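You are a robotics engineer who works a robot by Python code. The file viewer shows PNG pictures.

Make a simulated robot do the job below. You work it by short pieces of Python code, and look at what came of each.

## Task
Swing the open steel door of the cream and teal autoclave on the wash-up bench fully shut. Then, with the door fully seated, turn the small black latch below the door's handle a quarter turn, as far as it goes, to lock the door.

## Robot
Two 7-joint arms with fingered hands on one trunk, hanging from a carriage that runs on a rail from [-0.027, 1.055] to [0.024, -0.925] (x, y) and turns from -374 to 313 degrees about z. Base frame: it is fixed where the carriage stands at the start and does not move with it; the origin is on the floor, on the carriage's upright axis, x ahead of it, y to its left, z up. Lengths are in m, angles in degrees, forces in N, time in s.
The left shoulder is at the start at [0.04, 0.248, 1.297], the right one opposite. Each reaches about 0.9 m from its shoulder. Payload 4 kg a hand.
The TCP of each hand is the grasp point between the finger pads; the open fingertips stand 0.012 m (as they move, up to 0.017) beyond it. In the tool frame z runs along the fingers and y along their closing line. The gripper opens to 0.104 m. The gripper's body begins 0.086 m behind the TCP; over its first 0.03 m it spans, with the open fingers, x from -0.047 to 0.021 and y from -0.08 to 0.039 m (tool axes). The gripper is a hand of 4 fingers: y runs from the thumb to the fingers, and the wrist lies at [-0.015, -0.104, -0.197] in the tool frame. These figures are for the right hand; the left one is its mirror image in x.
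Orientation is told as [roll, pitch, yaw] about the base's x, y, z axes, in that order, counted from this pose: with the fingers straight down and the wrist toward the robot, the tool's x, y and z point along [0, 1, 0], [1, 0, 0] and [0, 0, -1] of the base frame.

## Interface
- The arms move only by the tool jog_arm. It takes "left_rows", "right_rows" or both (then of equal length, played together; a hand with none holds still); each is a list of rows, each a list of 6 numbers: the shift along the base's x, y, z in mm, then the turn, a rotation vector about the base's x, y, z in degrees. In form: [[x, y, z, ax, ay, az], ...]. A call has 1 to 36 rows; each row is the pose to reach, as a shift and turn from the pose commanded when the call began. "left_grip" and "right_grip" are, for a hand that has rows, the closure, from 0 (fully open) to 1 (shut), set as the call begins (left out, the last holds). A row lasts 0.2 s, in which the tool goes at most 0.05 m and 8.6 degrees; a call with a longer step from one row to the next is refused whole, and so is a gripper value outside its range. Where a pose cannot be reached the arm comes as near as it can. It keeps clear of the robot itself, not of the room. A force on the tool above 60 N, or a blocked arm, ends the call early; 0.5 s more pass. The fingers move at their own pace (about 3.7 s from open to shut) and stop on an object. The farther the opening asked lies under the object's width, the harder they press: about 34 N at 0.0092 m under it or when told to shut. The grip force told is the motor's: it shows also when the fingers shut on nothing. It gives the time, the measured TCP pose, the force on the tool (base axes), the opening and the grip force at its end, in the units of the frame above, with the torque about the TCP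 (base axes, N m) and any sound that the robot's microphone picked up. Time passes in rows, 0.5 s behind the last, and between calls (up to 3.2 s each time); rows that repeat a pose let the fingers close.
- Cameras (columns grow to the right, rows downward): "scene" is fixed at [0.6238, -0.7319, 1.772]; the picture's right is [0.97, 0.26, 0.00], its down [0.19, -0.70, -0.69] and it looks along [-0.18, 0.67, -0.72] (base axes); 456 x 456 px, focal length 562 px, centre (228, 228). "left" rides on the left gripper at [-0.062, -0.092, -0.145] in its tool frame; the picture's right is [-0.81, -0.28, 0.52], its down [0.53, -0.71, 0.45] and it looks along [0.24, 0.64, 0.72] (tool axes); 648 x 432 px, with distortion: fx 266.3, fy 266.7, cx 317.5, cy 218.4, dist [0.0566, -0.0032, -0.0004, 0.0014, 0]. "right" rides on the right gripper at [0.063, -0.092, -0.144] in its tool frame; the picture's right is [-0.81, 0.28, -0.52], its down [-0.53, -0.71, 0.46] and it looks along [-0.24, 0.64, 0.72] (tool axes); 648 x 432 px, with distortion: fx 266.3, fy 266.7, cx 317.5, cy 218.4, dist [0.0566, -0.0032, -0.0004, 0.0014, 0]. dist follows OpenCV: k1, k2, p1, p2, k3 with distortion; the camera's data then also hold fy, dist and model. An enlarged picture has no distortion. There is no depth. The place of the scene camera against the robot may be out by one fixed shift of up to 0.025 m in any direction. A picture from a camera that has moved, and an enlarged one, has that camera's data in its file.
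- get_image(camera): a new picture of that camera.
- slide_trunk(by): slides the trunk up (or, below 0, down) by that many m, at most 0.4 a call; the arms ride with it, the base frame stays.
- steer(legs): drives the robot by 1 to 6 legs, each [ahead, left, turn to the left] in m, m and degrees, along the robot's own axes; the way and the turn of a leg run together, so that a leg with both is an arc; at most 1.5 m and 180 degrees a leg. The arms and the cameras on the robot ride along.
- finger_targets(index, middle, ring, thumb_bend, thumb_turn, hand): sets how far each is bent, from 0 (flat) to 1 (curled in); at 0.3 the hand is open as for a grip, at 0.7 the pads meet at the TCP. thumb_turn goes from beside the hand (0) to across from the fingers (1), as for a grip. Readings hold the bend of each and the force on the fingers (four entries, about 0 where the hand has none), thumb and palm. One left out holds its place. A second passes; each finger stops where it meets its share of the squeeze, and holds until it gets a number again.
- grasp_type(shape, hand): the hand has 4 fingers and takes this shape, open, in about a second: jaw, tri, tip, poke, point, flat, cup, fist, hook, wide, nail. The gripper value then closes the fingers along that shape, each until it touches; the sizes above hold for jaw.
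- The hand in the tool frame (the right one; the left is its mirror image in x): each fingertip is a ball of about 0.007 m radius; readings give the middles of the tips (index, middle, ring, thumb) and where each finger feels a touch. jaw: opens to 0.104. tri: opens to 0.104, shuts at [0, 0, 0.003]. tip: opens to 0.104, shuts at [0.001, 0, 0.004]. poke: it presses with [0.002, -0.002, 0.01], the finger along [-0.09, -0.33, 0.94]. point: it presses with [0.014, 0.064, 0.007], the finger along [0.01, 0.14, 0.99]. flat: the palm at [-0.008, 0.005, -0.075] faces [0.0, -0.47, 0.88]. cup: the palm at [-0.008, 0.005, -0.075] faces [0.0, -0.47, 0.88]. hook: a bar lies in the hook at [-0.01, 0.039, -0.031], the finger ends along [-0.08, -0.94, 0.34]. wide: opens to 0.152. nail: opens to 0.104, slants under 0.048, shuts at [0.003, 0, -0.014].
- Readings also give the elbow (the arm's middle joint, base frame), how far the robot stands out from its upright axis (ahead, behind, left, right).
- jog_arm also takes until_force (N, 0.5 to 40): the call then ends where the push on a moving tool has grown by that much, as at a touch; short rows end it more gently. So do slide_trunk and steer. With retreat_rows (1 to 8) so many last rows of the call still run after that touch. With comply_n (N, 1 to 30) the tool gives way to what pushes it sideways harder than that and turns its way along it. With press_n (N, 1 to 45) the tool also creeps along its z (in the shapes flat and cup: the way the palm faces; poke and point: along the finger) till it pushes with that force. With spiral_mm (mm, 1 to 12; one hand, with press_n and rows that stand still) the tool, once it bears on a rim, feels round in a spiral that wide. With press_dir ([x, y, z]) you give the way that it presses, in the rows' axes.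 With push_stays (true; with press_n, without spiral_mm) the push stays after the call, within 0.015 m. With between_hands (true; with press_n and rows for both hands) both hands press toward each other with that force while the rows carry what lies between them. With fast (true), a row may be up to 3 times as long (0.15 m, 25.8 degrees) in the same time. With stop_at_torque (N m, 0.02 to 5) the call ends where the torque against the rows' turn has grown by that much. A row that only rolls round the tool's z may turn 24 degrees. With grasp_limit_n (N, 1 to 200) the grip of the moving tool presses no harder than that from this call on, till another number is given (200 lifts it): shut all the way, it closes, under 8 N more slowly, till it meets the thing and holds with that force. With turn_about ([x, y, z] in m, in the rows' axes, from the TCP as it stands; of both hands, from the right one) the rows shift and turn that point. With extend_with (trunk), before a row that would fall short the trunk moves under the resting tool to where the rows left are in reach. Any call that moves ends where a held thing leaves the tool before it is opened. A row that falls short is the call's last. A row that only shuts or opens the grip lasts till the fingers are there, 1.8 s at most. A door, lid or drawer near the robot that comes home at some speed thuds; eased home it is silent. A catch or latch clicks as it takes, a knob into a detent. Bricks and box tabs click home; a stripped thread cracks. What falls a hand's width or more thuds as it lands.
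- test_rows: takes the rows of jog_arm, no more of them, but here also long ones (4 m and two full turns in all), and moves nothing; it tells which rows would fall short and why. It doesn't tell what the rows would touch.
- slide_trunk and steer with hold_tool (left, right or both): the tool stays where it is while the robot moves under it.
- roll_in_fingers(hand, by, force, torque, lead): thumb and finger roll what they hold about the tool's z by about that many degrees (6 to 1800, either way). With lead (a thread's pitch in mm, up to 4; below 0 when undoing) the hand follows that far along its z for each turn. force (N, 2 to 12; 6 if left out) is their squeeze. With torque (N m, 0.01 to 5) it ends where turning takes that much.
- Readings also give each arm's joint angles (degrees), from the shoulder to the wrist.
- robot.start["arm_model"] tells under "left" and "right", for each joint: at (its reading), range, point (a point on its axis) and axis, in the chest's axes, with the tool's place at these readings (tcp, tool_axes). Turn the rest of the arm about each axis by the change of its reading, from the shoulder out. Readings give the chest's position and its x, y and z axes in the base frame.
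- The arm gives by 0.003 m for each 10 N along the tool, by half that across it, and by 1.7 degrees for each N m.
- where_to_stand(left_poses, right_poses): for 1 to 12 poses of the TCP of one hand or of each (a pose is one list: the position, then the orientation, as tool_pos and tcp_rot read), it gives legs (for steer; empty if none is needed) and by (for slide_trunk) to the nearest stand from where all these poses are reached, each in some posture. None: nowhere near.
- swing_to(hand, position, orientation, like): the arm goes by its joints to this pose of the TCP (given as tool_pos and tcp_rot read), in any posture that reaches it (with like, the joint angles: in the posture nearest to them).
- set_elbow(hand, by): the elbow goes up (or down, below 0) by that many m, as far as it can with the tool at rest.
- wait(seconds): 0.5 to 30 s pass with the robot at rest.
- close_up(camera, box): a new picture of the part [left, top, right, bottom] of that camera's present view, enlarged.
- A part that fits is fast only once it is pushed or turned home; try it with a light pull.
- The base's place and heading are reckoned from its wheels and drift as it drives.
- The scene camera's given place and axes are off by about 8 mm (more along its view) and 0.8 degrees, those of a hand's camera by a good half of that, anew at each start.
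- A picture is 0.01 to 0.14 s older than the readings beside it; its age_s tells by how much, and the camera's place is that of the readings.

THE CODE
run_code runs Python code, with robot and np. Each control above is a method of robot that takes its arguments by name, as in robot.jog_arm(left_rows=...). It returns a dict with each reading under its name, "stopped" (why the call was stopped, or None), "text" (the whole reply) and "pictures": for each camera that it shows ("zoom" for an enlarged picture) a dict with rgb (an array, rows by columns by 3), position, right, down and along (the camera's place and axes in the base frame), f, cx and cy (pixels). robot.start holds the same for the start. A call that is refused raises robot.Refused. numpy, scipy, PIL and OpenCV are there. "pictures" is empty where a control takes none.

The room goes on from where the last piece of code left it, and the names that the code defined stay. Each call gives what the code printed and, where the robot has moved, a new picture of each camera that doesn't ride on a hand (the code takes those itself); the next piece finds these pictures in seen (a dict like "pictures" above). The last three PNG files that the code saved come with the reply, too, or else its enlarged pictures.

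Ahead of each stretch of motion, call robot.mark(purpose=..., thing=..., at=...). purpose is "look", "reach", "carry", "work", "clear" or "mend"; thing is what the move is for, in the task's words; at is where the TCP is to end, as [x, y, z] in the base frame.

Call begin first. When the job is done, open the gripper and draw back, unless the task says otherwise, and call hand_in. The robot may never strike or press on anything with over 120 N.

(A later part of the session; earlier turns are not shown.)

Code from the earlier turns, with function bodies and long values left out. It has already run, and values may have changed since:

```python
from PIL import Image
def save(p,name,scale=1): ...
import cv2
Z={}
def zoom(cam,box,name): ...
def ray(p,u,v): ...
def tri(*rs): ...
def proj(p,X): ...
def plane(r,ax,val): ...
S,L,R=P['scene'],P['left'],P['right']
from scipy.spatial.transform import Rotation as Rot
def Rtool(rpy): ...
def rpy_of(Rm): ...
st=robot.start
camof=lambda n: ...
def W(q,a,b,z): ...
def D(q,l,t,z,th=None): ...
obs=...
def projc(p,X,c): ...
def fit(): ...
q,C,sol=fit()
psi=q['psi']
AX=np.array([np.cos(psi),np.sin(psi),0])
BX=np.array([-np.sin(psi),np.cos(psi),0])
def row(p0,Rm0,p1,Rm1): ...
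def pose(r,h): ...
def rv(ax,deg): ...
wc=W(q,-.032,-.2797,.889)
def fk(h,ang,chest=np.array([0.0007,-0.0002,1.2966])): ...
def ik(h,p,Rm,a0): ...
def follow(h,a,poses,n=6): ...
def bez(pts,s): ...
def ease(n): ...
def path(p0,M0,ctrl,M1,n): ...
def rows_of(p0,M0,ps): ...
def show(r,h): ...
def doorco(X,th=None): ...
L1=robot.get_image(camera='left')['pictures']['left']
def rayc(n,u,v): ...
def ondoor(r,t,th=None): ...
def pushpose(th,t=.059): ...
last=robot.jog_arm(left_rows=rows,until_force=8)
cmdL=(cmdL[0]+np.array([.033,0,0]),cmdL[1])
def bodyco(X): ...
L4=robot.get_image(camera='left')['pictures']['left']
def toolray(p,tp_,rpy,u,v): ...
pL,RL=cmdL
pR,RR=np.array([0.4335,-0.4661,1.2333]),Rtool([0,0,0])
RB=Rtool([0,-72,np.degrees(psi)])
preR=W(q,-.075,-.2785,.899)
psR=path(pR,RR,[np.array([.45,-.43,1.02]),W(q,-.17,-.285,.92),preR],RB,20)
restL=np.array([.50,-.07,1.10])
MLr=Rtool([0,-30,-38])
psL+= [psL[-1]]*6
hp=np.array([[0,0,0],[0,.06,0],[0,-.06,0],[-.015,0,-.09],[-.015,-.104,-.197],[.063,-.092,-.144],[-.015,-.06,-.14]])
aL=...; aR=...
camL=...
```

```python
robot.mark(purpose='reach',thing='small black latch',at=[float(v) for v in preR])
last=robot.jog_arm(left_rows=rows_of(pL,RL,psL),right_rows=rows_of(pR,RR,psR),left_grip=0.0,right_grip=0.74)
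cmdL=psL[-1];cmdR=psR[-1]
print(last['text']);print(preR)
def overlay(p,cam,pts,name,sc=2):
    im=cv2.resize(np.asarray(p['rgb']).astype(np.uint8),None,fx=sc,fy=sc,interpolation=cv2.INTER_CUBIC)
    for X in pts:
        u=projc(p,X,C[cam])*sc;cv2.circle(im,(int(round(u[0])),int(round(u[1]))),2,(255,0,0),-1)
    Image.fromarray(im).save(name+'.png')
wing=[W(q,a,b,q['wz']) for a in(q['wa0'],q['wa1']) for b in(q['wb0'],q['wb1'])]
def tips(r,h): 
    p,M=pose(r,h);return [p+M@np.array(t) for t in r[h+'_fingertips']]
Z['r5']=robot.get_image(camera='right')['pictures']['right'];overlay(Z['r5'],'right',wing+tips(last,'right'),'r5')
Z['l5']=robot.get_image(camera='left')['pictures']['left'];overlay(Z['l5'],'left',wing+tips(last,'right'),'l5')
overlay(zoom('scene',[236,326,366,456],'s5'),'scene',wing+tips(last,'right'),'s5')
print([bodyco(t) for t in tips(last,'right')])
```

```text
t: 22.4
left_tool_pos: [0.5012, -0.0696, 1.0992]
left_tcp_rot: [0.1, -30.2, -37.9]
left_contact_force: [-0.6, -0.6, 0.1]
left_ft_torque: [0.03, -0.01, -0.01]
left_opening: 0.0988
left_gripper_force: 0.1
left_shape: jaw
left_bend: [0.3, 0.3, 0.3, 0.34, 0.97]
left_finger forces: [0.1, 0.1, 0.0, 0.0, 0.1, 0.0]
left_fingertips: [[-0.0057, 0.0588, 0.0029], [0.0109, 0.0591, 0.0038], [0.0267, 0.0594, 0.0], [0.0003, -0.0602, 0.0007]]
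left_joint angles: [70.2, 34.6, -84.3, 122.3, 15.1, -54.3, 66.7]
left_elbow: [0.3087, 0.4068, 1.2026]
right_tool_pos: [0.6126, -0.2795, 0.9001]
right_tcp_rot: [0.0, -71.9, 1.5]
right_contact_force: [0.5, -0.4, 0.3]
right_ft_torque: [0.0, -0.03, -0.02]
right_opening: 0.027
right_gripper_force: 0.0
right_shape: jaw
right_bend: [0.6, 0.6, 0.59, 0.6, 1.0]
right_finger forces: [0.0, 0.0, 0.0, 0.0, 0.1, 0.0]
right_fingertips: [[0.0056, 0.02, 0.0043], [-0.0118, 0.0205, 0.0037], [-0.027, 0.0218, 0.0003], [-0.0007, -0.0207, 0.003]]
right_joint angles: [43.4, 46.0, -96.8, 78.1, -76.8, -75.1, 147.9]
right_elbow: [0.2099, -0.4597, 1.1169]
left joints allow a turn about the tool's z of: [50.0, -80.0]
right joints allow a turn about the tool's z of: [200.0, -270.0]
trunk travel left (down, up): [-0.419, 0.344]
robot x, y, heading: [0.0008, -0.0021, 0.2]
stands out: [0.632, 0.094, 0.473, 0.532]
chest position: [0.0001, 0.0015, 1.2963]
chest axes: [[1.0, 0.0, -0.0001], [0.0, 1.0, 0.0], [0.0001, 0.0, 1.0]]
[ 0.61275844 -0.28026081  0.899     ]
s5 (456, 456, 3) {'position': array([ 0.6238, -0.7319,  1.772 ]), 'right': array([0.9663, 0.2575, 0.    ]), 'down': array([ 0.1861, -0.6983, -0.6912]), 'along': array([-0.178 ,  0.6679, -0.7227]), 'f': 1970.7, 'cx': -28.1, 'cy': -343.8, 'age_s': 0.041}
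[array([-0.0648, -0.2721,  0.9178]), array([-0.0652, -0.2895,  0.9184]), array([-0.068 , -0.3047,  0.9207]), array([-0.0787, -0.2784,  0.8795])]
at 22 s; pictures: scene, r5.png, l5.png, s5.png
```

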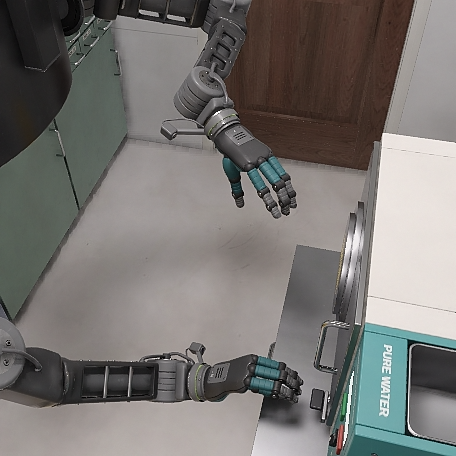

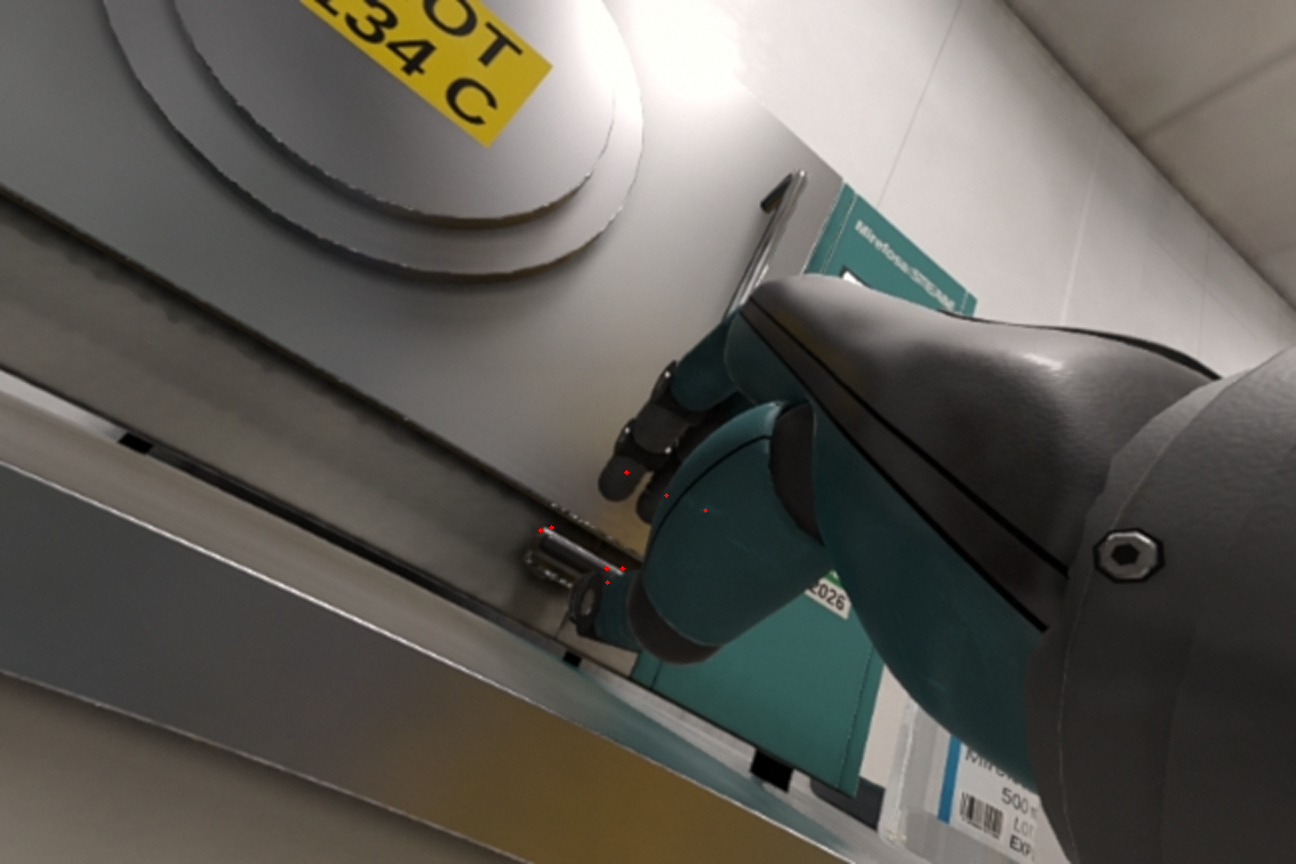

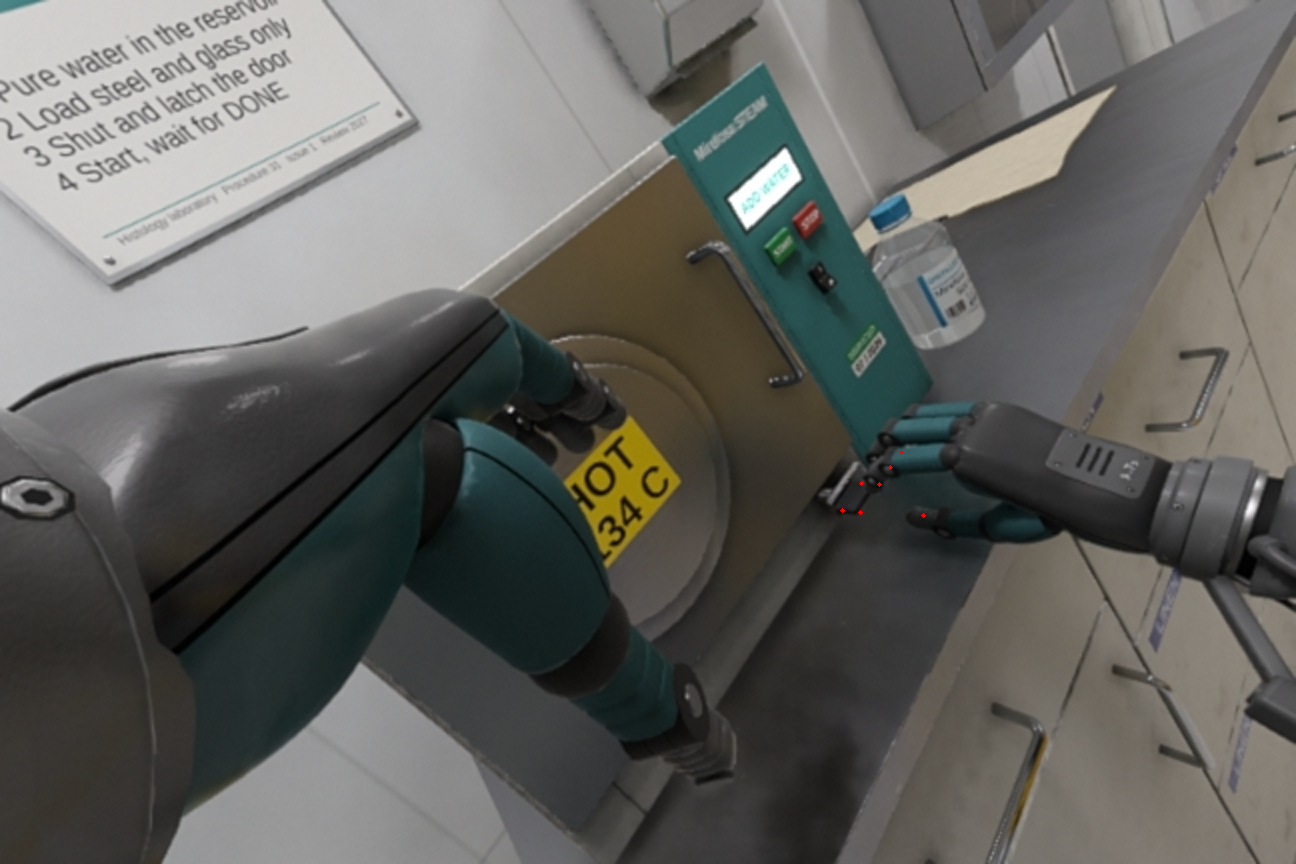

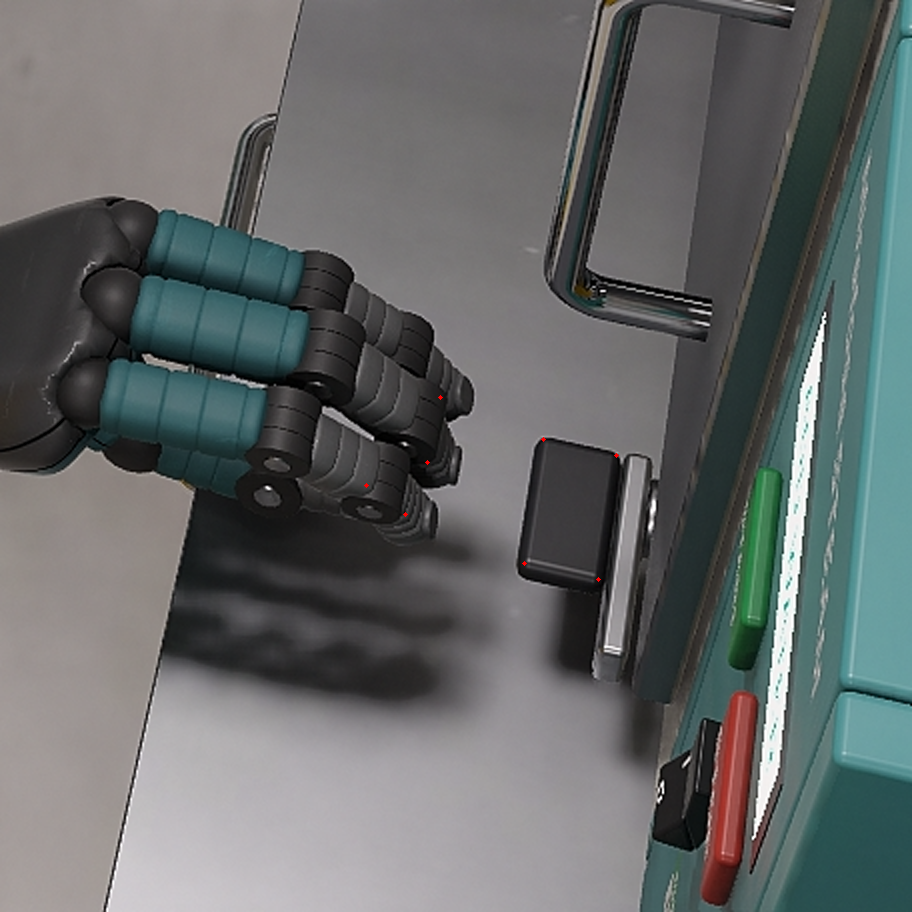

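```python
p=zoom('right',[240,220,360,320],'r5z')
im=(255*(np.asarray(p['rgb'])/255.)**0.5).astype(np.uint8);im=cv2.resize(im,None,fx=2,fy=2,interpolation=cv2.INTER_CUBIC)
for X in [W(q,-.0395,b,z) for b in(-.2625,-.2968) for z in(.8926,.8846)]+tips(last,'right'):
    u=projc(p,X,C['right'])*2;cv2.circle(im,(int(u[0]),int(u[1])),3,(255,0,0),-1)
Image.fromarray(im).save('r5z.png')
p=zoom('left',[395,205,495,275],'l5z');overlay(p,'left',wing+tips(last,'right'),'l5z')
```

```text
r5z (436, 648, 3) {'position': array([ 0.445 , -0.2224,  0.8558]), 'right': array([-0.3839, -0.8207,  0.4232]), 'down': array([ 0.2252, -0.5278, -0.8189]), 'along': array([ 0.8954, -0.2191,  0.3874]), 'f': 1172.4, 'cx': 400.7, 'cy': -7.0, 'age_s': 0.026}
l5z (436, 648, 3) {'position': array([ 0.3443, -0.0249,  1.1789]), 'right': array([-0.4784, -0.6527, -0.5875]), 'down': array([ 0.0211,  0.6603, -0.7507]), 'along': array([ 0.878 , -0.3715, -0.302 ]), 'f': 1672.4, 'cx': -460.8, 'cy': 83.6, 'age_s': 0.028}
at 22 s; pictures: r5z.png, l5z.png
```

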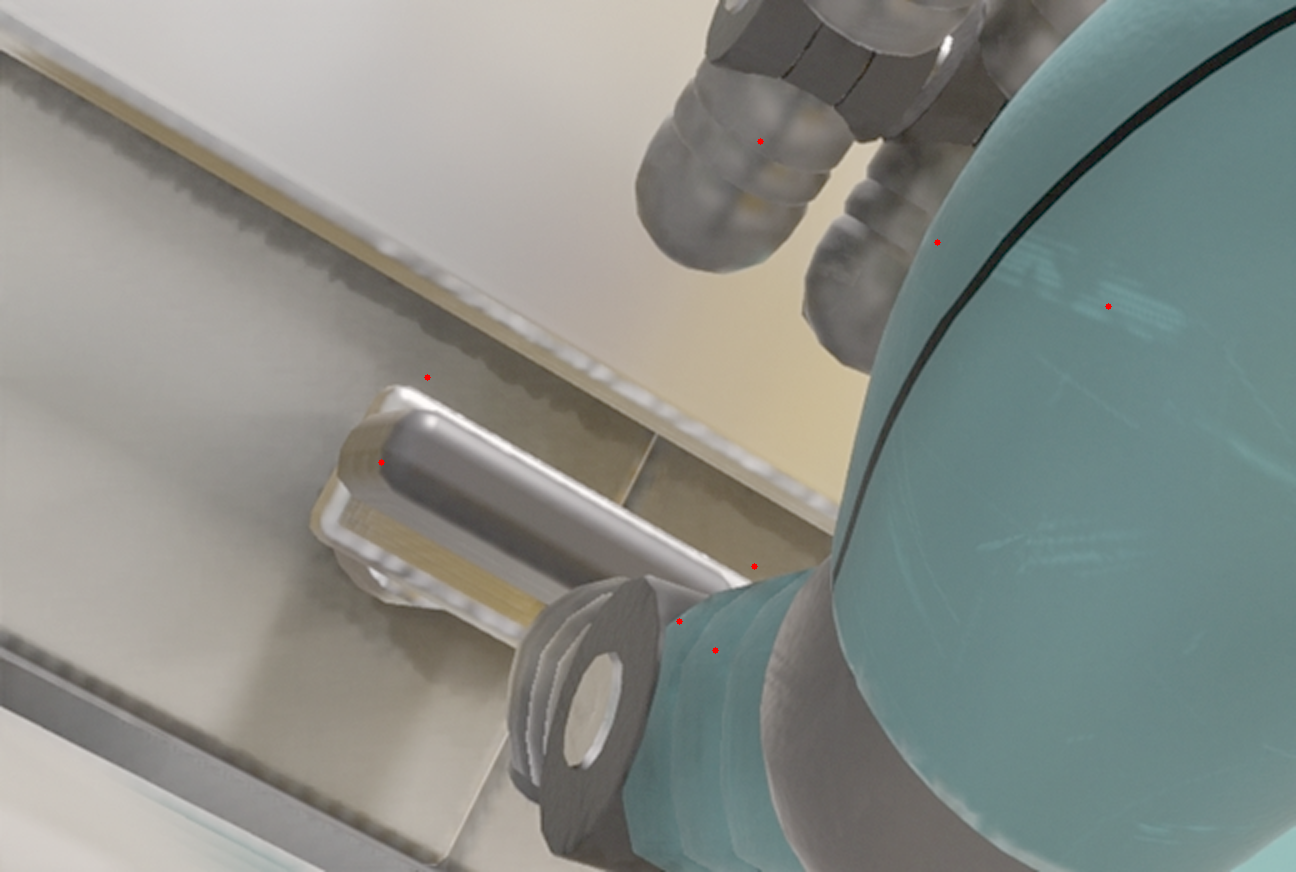

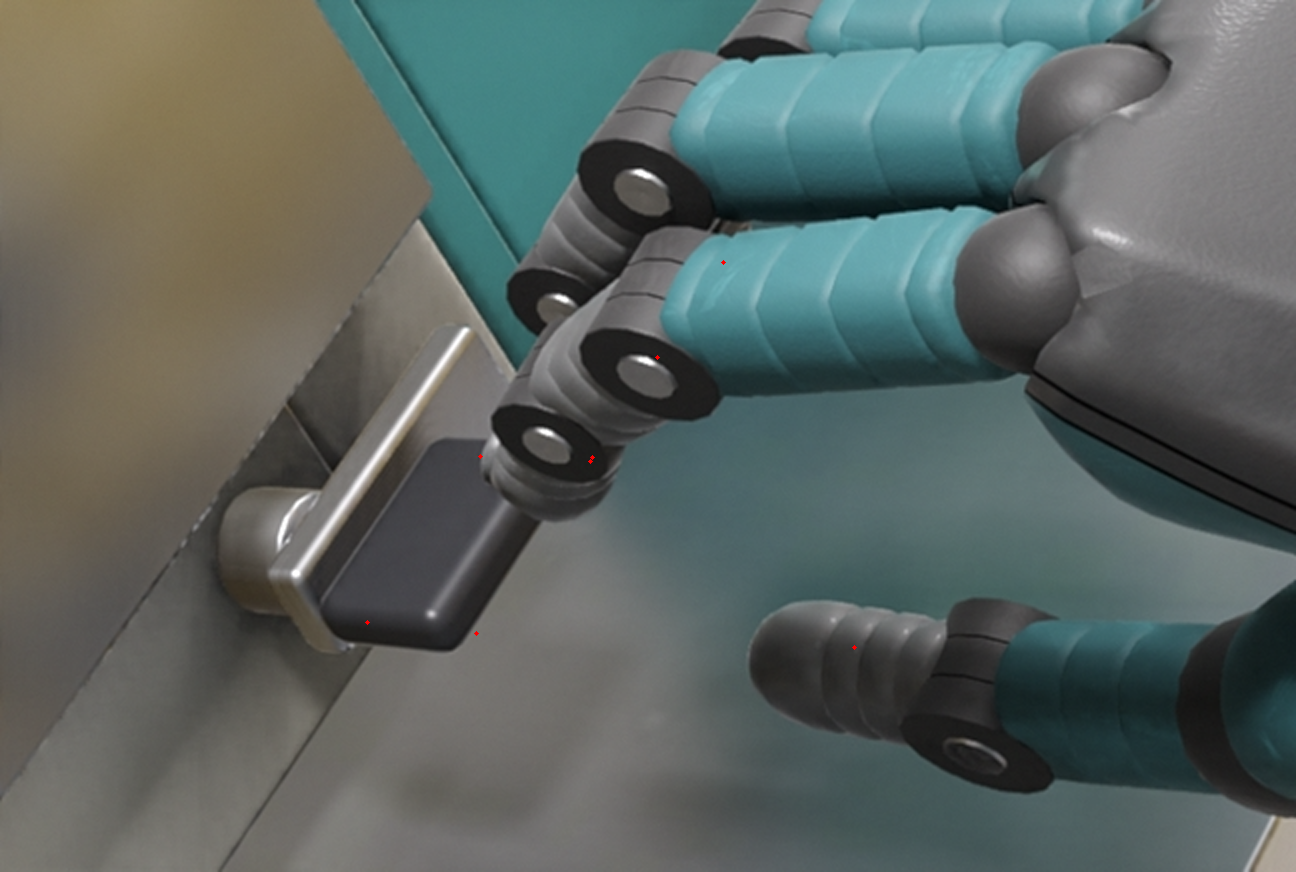

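```python
par=dict(q);par['ext']=0.001
T5=tips(last,'right');M5=pose(last,'right')[1]
fd=M5@np.array([0,-.6,.8]);td=M5@np.array([0,.5,.87])
obs+=[
(lambda q:W(q,q['wa0']-.0005,q['wb0']+.001,q['wz']-.003),[('r5z',397/2,445/2)]),
(lambda q:W(q,0,q['bR1'],q['zbot']),[('r5z',440/2,862/2)]),
(lambda q:W(q,q['ta'],q['tb0'],q['tz']),[('r5z',393/2,388/2),('l5z',290/2,575/2)]),
(lambda q:W(q,q['ta'],q['tb1'],q['tz']),[('l5z',459/2,331/2)]),
(lambda q:W(q,q['wa0'],q['wb0'],q['wz']),[('l5z',431/2,613/2)]),
(lambda q:W(q,0,q['bR0'],q['ztop']),[('r5',846/2-.25,183/2-.25),('l5',663/2-.25,141/2-.25)]),
(lambda q:T5[0]+fd*q['ext'],[('r5z',720/2,187/2),('l5z',550/2,458/2),('s5',448/2,392/2)]),
(lambda q:T5[2]+fd*q['ext'],[('s5',412/2,520/2)]),
(lambda q:T5[3]+td*q['ext'],[('l5z',812/2,665/2)]),
]
q0,C0=q,C
q,C,sol=fit()
psi=q['psi'];AX=np.array([np.cos(psi),np.sin(psi),0]);BX=np.array([-np.sin(psi),np.cos(psi),0])
for qq in(q0,q): print(W(qq,qq['wa0'],(qq['wb0']+qq['wb1'])/2,qq['wz']-.003))
def onbody(r,a):
    o,d=r;return bodyco(o+d*(a-bodyco(o)[0])/(d@AX))
print('bench edge',onbody(rayc('r5',0,463/2),q['aB']),onbody(rayc('r5',580/2,722/2),q['aB']))
print('wing top,bottom',onbody(rayc('r5z',560/2,483/2),-.039),onbody(rayc('r5z',505/2,555/2),-.039))
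```

```text
rms 0.6490780516342333 max 1.7939608603210753
{'X0': (0.6793, 0.0005), 'psi': (0.0302, 0.0014), 'ztop': (1.209, 0.0007), 'zsill': (0.9372, 0.0008), 'zbot': (0.8646, 0.0006), 'zlin': (1.1714, 0.0008), 'bL0': (0.0393, 0.0006), 'bL1': (-0.0007, 0.0005), 'bR1': (-0.2972, 0.0004), 'bR0': (-0.3374, 0.0005), 'aB': (-0.1193, 0.0006), 'zB': (0.8518, 0.002), 'hb': (0.0272, 0.0007), 'ha': (-0.0041, 0.0006), 'th': (0.8762, 0.0045), 'dl': (0.3644, 0.001), 'dt': (0.0084, 0.0006), 'dz1': (1.1951, 0.0014), 'dz0': (0.9144, 0.0025), 'wa0': (-0.0384, 0.0004), 'wa1': (-0.0213, 0.0005), 'wb0': (-0.2657, 0.0003), 'wb1': (-0.2981, 0.0004), 'wz': (0.8949, 0.0005), 'e1': (-0.0198, 0.0028), 'e2': (-0.3832, 0.0017), 'e3': (0.0904, 0.001), 'e4': (-0.2245, 0.0009), 'e5': (-0.2912, 0.0009), 'e6': (-0.3797, 0.0009), 'ta': (-0.0159, 0.0004), 'tb0': (-0.2667, 0.0004), 'tb1': (-0.3163, 0.0005), 'tz': (0.8993, 0.0005), 'ext': (-0.0001, 0.0005)}
{'scene': (array([ 0.0099,  0.0099, -0.007 ]), array([0.32, 0.66, 0.06])), 'left': (array([ 0.0026, -0.003 ,  0.0018]), array([ 0.44,  0.34, -0.14])), 'right': (array([ 0.0065, -0.0013,  0.0072]), array([ 0.44, -0.06,  0.29]))}
[ 0.6487711  -0.28049017  0.88959249]
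[ 0.64934861 -0.28290822  0.89189154]
bench edge [-0.1193 -0.1669  0.8505] [-0.1193 -0.2729  0.8517]
wing top,bottom [-0.039  -0.2789  0.8957] [-0.039  -0.2775  0.8882]
at 22 s; pictures: none, as the robot has not moved
```

```python
pR,RR=cmdR
gR=W(q,-.034,-.2805,.8925)
psR=path(pR,RR,[gR-AX*.02,gR],RR,6)
robot.mark(purpose='reach',thing='small black latch',at=[float(v) for v in gR])
last=robot.jog_arm(right_rows=rows_of(pR,RR,psR),until_force=6)
show(last,'right');print(gR,[bodyco(t) for t in tips(last,'right')])
if last['stopped'] is None and np.linalg.norm(last['right_contact_force'])<3:
    cmdR=psR[-1]
    last=robot.jog_arm(right_rows=[[0,0,0,0,0,0]],right_grip=1.0,grasp_limit_n=20)
    show(last,'right');print([bodyco(t) for t in tips(last,'right')])
def views(n):
    for cam,box,nm in(('right',[240,220,360,320],'r'),('left',[385,205,485,275],'l'),('scene',[266,356,366,456],'s')):
        p=robot.close_up(camera=cam,box=box)['pictures']['zoom'];Z[nm+n]=p
        im=(255*(np.asarray(p['rgb'])/255.)**0.7).astype(np.uint8)
        Image.fromarray(cv2.resize(im,None,fx=2,fy=2,interpolation=cv2.INTER_CUBIC)).save(nm+n+'.png')
views('6')
```

```text
stopped None t 24.6
  right_tool_pos [0.6535, -0.282, 0.8918]
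  right_tcp_rot [-0.1, -71.9, 1.5]
  right_contact_force [0.9, 0.0, 0.5]
  right_ft_torque [-0.01, 0.0, -0.04]
  right_opening 0.027
  right_gripper_force 0.1
  right_shape jaw
  right_bend [0.6, 0.6, 0.59, 0.6, 1.0]
  right_finger forces [0.1, 0.1, 0.1, 0.1, 0.0, 0.0]
  right_fingertips [[0.0056, 0.02, 0.0043], [-0.0118, 0.0205, 0.0037], [-0.027, 0.0218, 0.0003], [-0.0007, -0.0207, 0.003]]
  right_joint angles [44.9, 40.5, -95.5, 67.9, -77.1, -71.3, 152.2]
  right_elbow [0.2245, -0.4354, 1.1029]
  chest position [0.0, 0.0014, 1.2963]
[ 0.6537525  -0.28139957  0.8925    ] [array([-0.0239, -0.2755,  0.9095]), array([-0.0245, -0.2929,  0.9101]), array([-0.0274, -0.3081,  0.9124]), array([-0.0379, -0.2818,  0.8712])]
stopped None t 26.2
  right_tool_pos [0.6537, -0.2821, 0.8915]
  right_tcp_rot [-0.1, -72.0, 1.5]
  right_contact_force [1.0, -0.9, 0.1]
  right_mean force [-0.12, 0.0, 0.43]
  right_ft_torque [-0.01, -0.14, -0.03]
  right_opening 0.0057
  right_gripper_force 20.2
  right_shape jaw
  right_bend [0.69, 0.69, 0.7, 0.68, 1.0]
  right_finger forces [10.3, 5.8, 0.0, 0.1, 17.4, 0.0]
  right_fingertips [[0.0068, 0.0082, 0.0041], [-0.0117, 0.01, 0.0027], [-0.0271, 0.0055, 0.0005], [0.0001, -0.0087, 0.0013]]
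  right_touch [[0.0058, 0.0054, 0.0053], [-0.012, 0.0047, 0.006], None, [-0.0003, -0.0041, 0.0003]]
  right_joint angles [44.9, 40.4, -95.5, 67.7, -77.2, -71.5, 152.3]
  right_elbow [0.2274, -0.4352, 1.1061]
  chest position [0.0001, 0.0015, 1.2963]
[array([-0.0276, -0.2744,  0.898 ]), array([-0.0285, -0.2929,  0.9002]), array([-0.0321, -0.3083,  0.8966]), array([-0.0355, -0.2811,  0.8828])]
at 26 s; pictures: scene, r6.png, l6.png, s6.png
```

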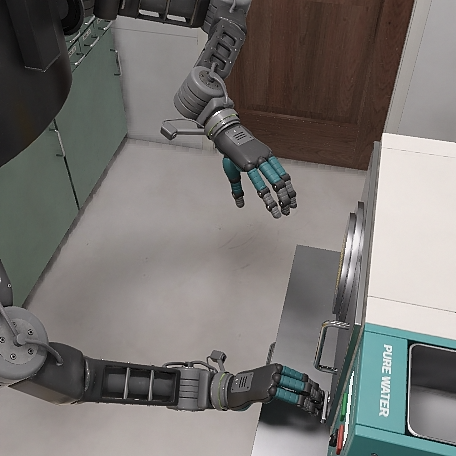

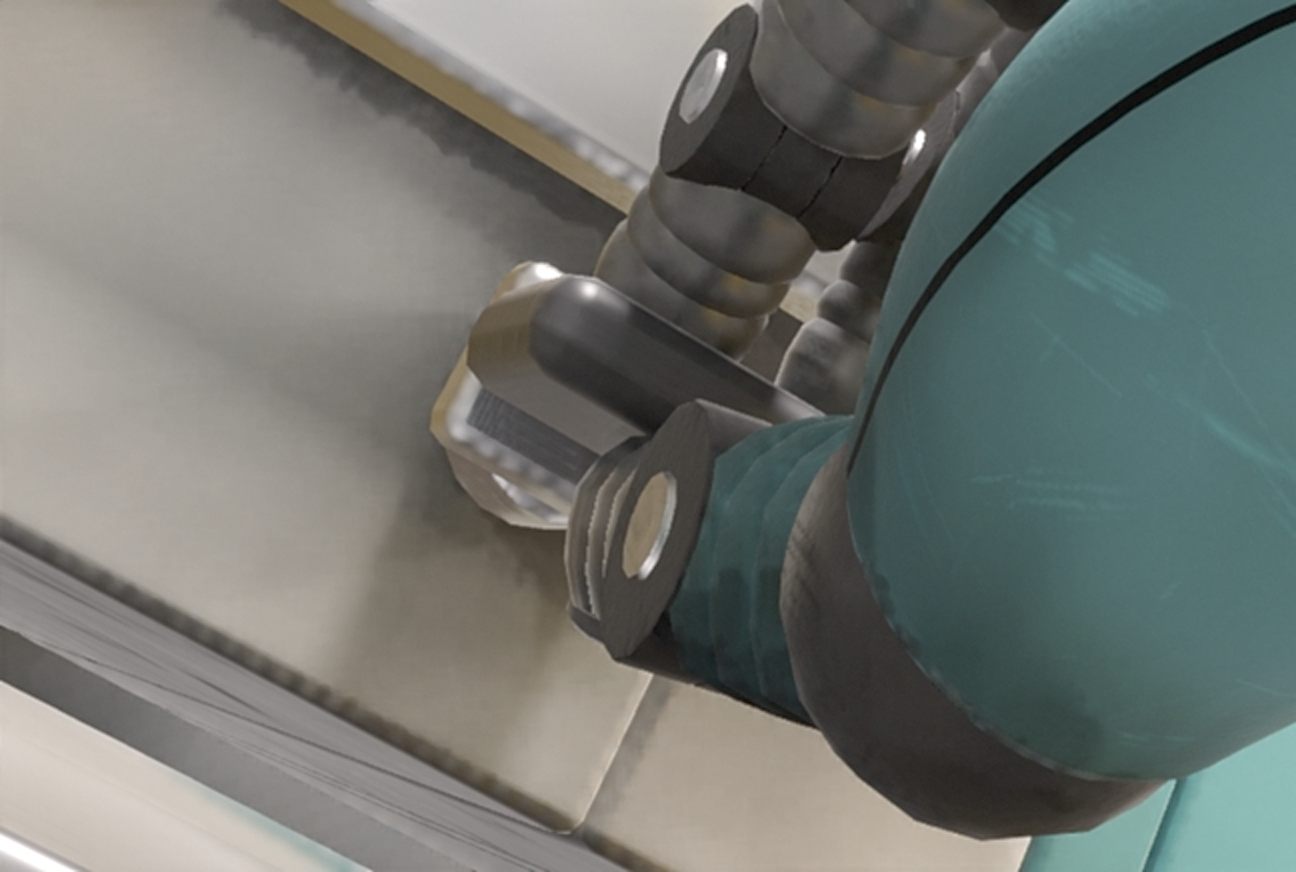

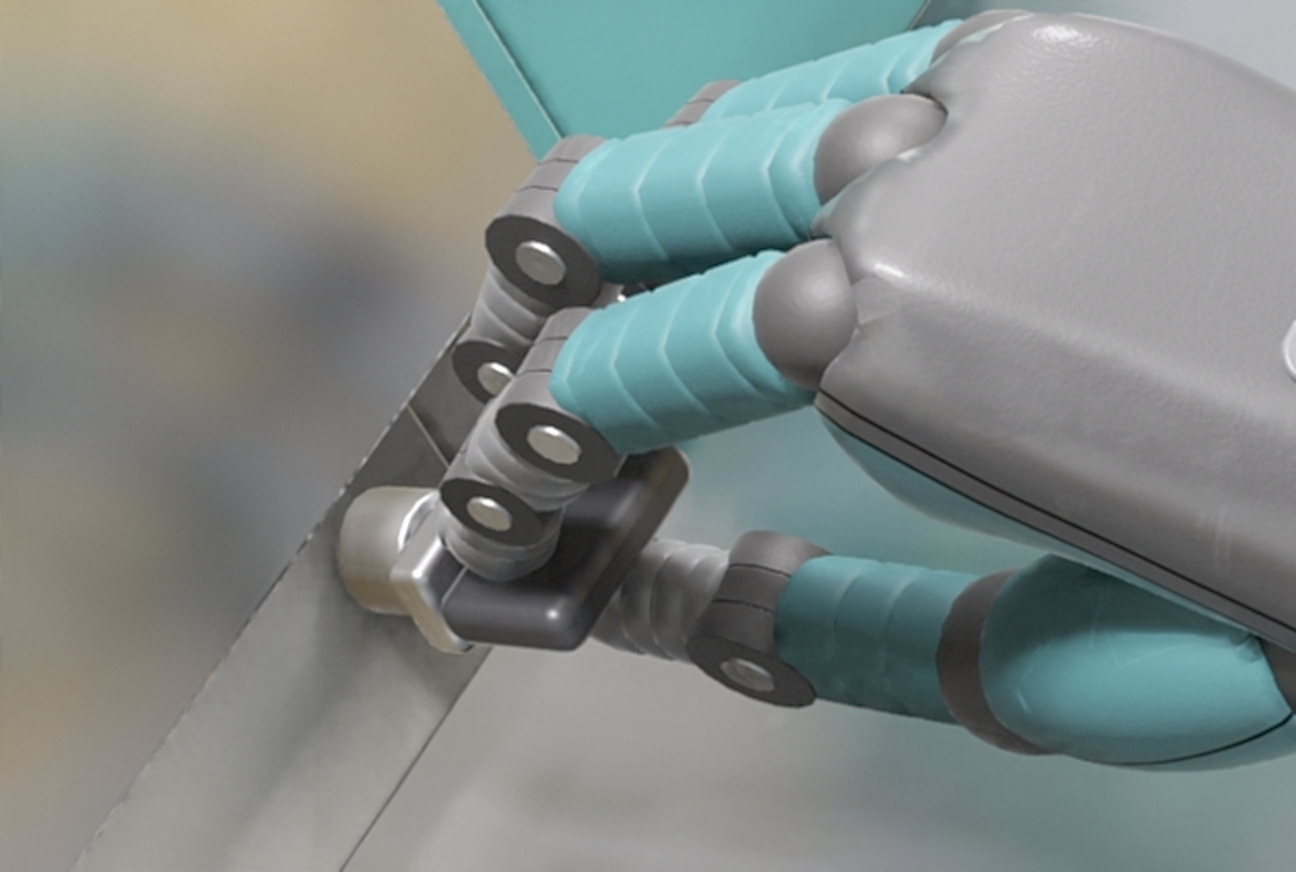

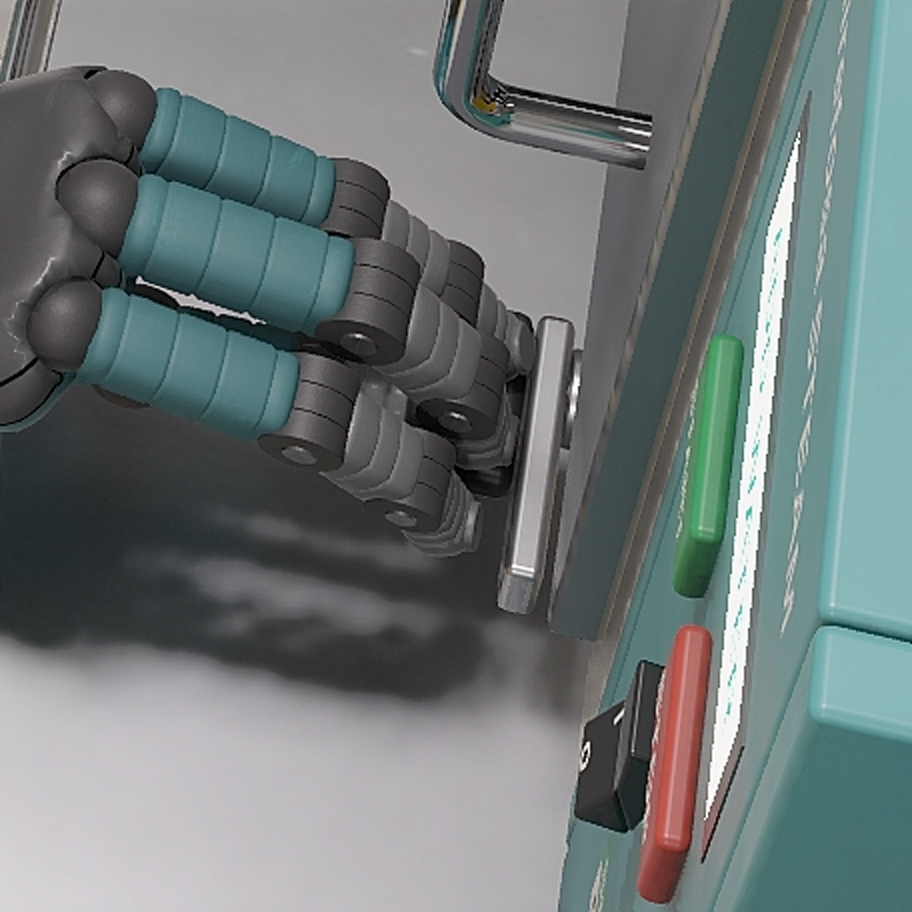

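```python
pR,RR=cmdR
piv=W(q,-.034,-.282,.892)
gR0,RR0=pR.copy(),RR.copy()
def turnpose(a):
    M=rv(-AX,a);return piv+M@(gR0-piv),M@RR0
angs=[3,8,14,21,28,35,42,49,56,63,69,75,80,84,87,90,92]
psR=[turnpose(a) for a in angs]
robot.mark(purpose='work',thing='small black latch',at=[float(v) for v in psR[-1][0]])
last=robot.jog_arm(right_rows=rows_of(pR,RR,psR),stop_at_torque=0.5)
print(last['text'])
print('turned',Rot.from_matrix(pose(last,'right')[1]@RR0.T).as_rotvec(degrees=True))
views('7')
```

```text
t: 30.0
left_tool_pos: [0.5018, -0.0677, 1.0998]
left_tcp_rot: [0.1, -30.2, -37.9]
left_contact_force: [0.1, 1.1, 0.7]
left_ft_torque: [-0.01, 0.01, 0.0]
left_opening: 0.0988
left_gripper_force: 0.1
left_shape: jaw
left_bend: [0.3, 0.3, 0.3, 0.34, 0.97]
left_finger forces: [0.0, 0.0, 0.0, 0.0, 0.0, 0.1]
left_fingertips: [[-0.0057, 0.0588, 0.0029], [0.0109, 0.0591, 0.0038], [0.0267, 0.0594, 0.0], [0.0003, -0.0602, 0.0007]]
left_joint angles: [70.2, 34.7, -84.3, 122.3, 15.1, -54.3, 66.7]
left_elbow: [0.3087, 0.4068, 1.2026]
right_tool_pos: [0.6542, -0.2788, 0.8935]
right_tcp_rot: [-91.2, 1.6, 74.1]
right_contact_force: [-2.3, 4.9, 7.0]
right_ft_torque: [0.04, 0.01, 0.19]
right_opening: 0.0055
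right_gripper_force: 20.0
right_shape: jaw
right_bend: [0.68, 0.69, 0.71, 0.68, 1.0]
right_finger forces: [16.5, 6.8, 0.0, 0.0, 16.7, 0.0]
right_fingertips: [[0.0039, 0.0108, 0.0037], [-0.0117, 0.01, 0.0027], [-0.0271, 0.0055, 0.0005], [-0.0008, -0.0088, 0.0017]]
right_touch: [[0.0043, 0.006, 0.0062], [-0.0113, 0.0055, 0.0055], -, [-0.0014, -0.0038, -0.0006]]
right_joint angles: [57.6, 47.9, -108.5, 79.2, -79.4, -48.5, 67.3]
right_elbow: [0.2363, -0.4717, 1.1568]
right joints allow a turn about the tool's z of: [110.0, -240.0]
trunk travel left (down, up): [-0.419, 0.344]
robot x, y, heading: [0.0008, -0.0021, 0.2]
stands out: [0.67, 0.094, 0.474, 0.544]
chest position: [0.0002, 0.002, 1.2963]
chest axes: [[1.0, 0.0001, 0.0002], [-0.0001, 1.0, 0.0005], [-0.0002, -0.0005, 1.0]]
heard: click
turned [-9.18318688e+01 -3.33724115e+00  3.85098531e-02]
at 30 s; pictures: scene, r7.png, l7.png, s7.png
```

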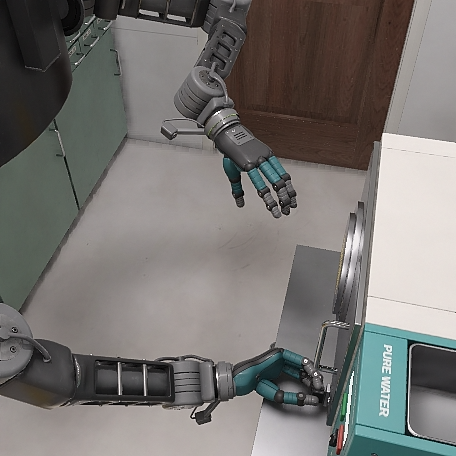

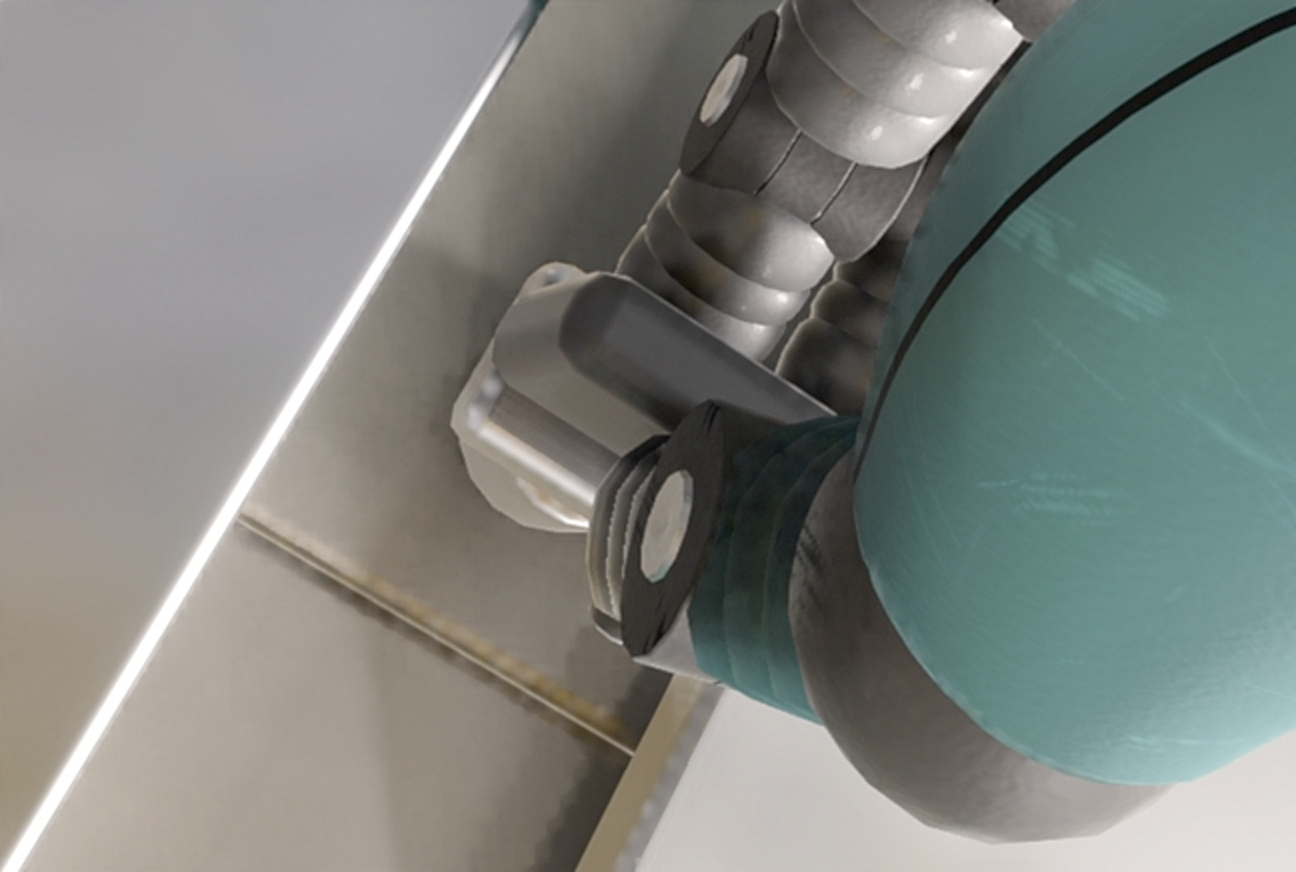

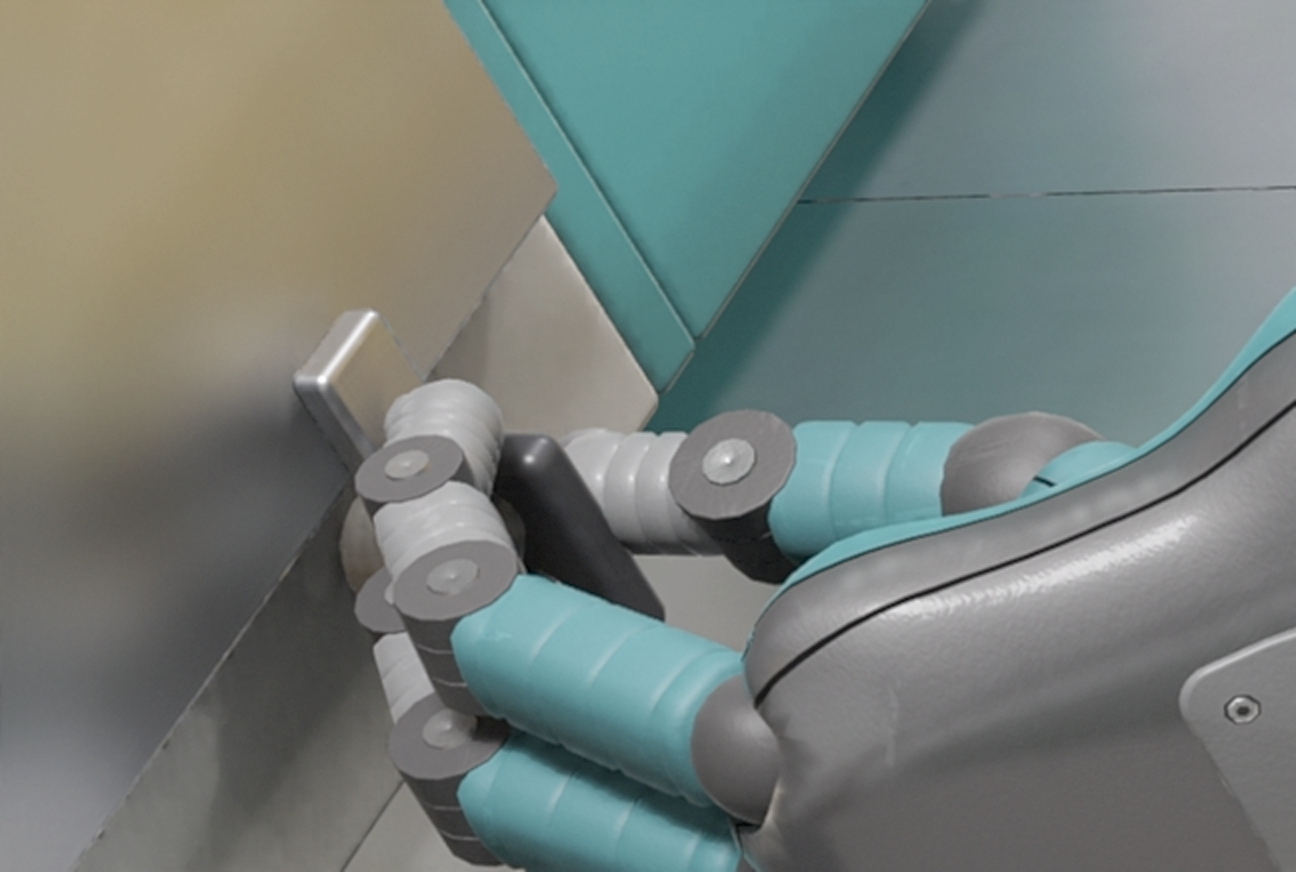

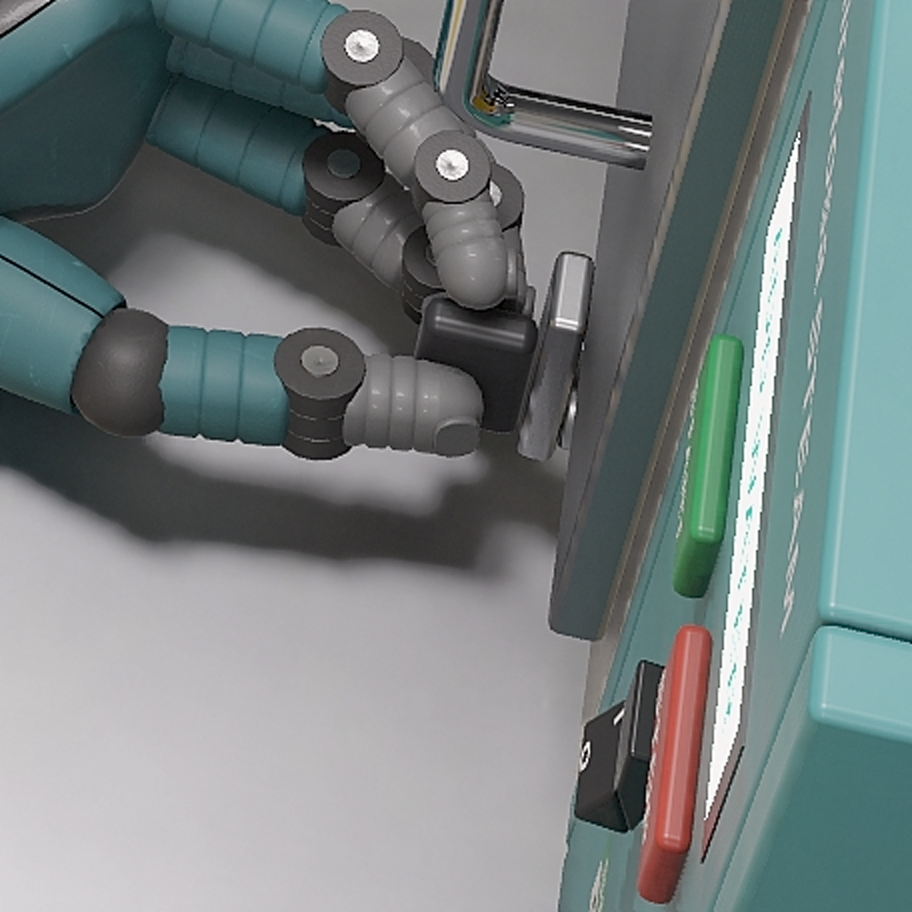

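```python
cmdR=psR[-1]
def ang(n,a,u0,v0,u1,v1,s=2):
    A,B=onbody(rayc(n,u0/s,v0/s),a),onbody(rayc(n,u1/s,v1/s),a);d=B-A
    return A,B,round(float(np.degrees(np.arctan2(d[2],-d[1]))),1)
print('wing edge',ang('r7',-.038,640,285,835,412))
print('seam',ang('r7',0,242,518,632,753))
print('wing before',ang('r6',-.038,610,286,820,415))
print('tongue left view',ang('l7',-.018,372,452,320,384),ang('l7',-.018,420,380,375,316))
print('tongue top scene',onbody(rayc('s7',572/2,289/2),-.0159),'bottom',onbody(rayc('s7',535/2,455/2),-.0159),onbody(rayc('s7',567/2,324/2),-.0159))
```

```text
wing edge (array([-0.038 , -0.274 ,  0.8806]), array([-0.038 , -0.2739,  0.8983]), 90.3)
seam (array([-0.    , -0.2975,  0.8718]), array([-0.    , -0.2976,  0.9109]), 89.9)
wing before (array([-0.038 , -0.2667,  0.8965]), array([-0.038 , -0.2852,  0.8965]), 0.0)
tongue left view (array([-0.018 , -0.2719,  0.9158]), array([-0.018 , -0.2711,  0.9293]), 93.4) (array([-0.018 , -0.2856,  0.9163]), array([-0.018 , -0.2852,  0.9287]), 91.8)
tongue top scene [-0.0159 -0.2721  0.9207] bottom [-0.0159 -0.2809  0.8732] [-0.0159 -0.2784  0.9194]
at 30 s; pictures: none, as the robot has not moved
```

```python
pR,RR=cmdR
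psR=[(turnpose(a)[0]+np.array([0,.0007,.001]),turnpose(a)[1]) for a in(94,96,98)]
robot.mark(purpose='work',thing='small black latch',at=[float(v) for v in psR[-1][0]])
last=robot.jog_arm(right_rows=rows_of(pR,RR,psR),stop_at_torque=0.2)
show(last,'right');print([l for l in last['text'].splitlines() if 'heard' in l])
print('turned',Rot.from_matrix(pose(last,'right')[1]@RR0.T).as_rotvec(degrees=True))
views('8')
```

```text
stopped None t 30.9
  right_tool_pos [0.654, -0.2786, 0.8939]
  right_tcp_rot [-93.1, 7.2, 74.2]
  right_contact_force [-2.2, 4.3, 5.9]
  right_ft_torque [0.05, 0.03, 0.16]
  right_opening 0.0056
  right_gripper_force 20.2
  right_shape jaw
  right_bend [0.68, 0.7, 0.71, 0.68, 1.0]
  right_finger forces [19.0, 4.4, 0.0, 0.1, 16.8, 0.0]
  right_fingertips [[0.0039, 0.0108, 0.0037], [-0.0108, 0.0096, 0.003], [-0.0271, 0.0055, 0.0005], [0.0001, -0.0083, 0.0022]]
  right_touch [[0.0048, 0.0071, 0.0063], [-0.0097, 0.0046, 0.0063], None, [-0.0007, -0.004, 0.0]]
  right_joint angles [58.1, 48.3, -108.6, 80.2, -77.8, -46.5, 60.3]
  right_elbow [0.2363, -0.4704, 1.1627]
  chest position [0.0002, 0.002, 1.2963]
[]
turned [-97.72937303  -3.81195929   0.16807238]
at 31 s; pictures: scene, r8.png, l8.png, s8.png
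```

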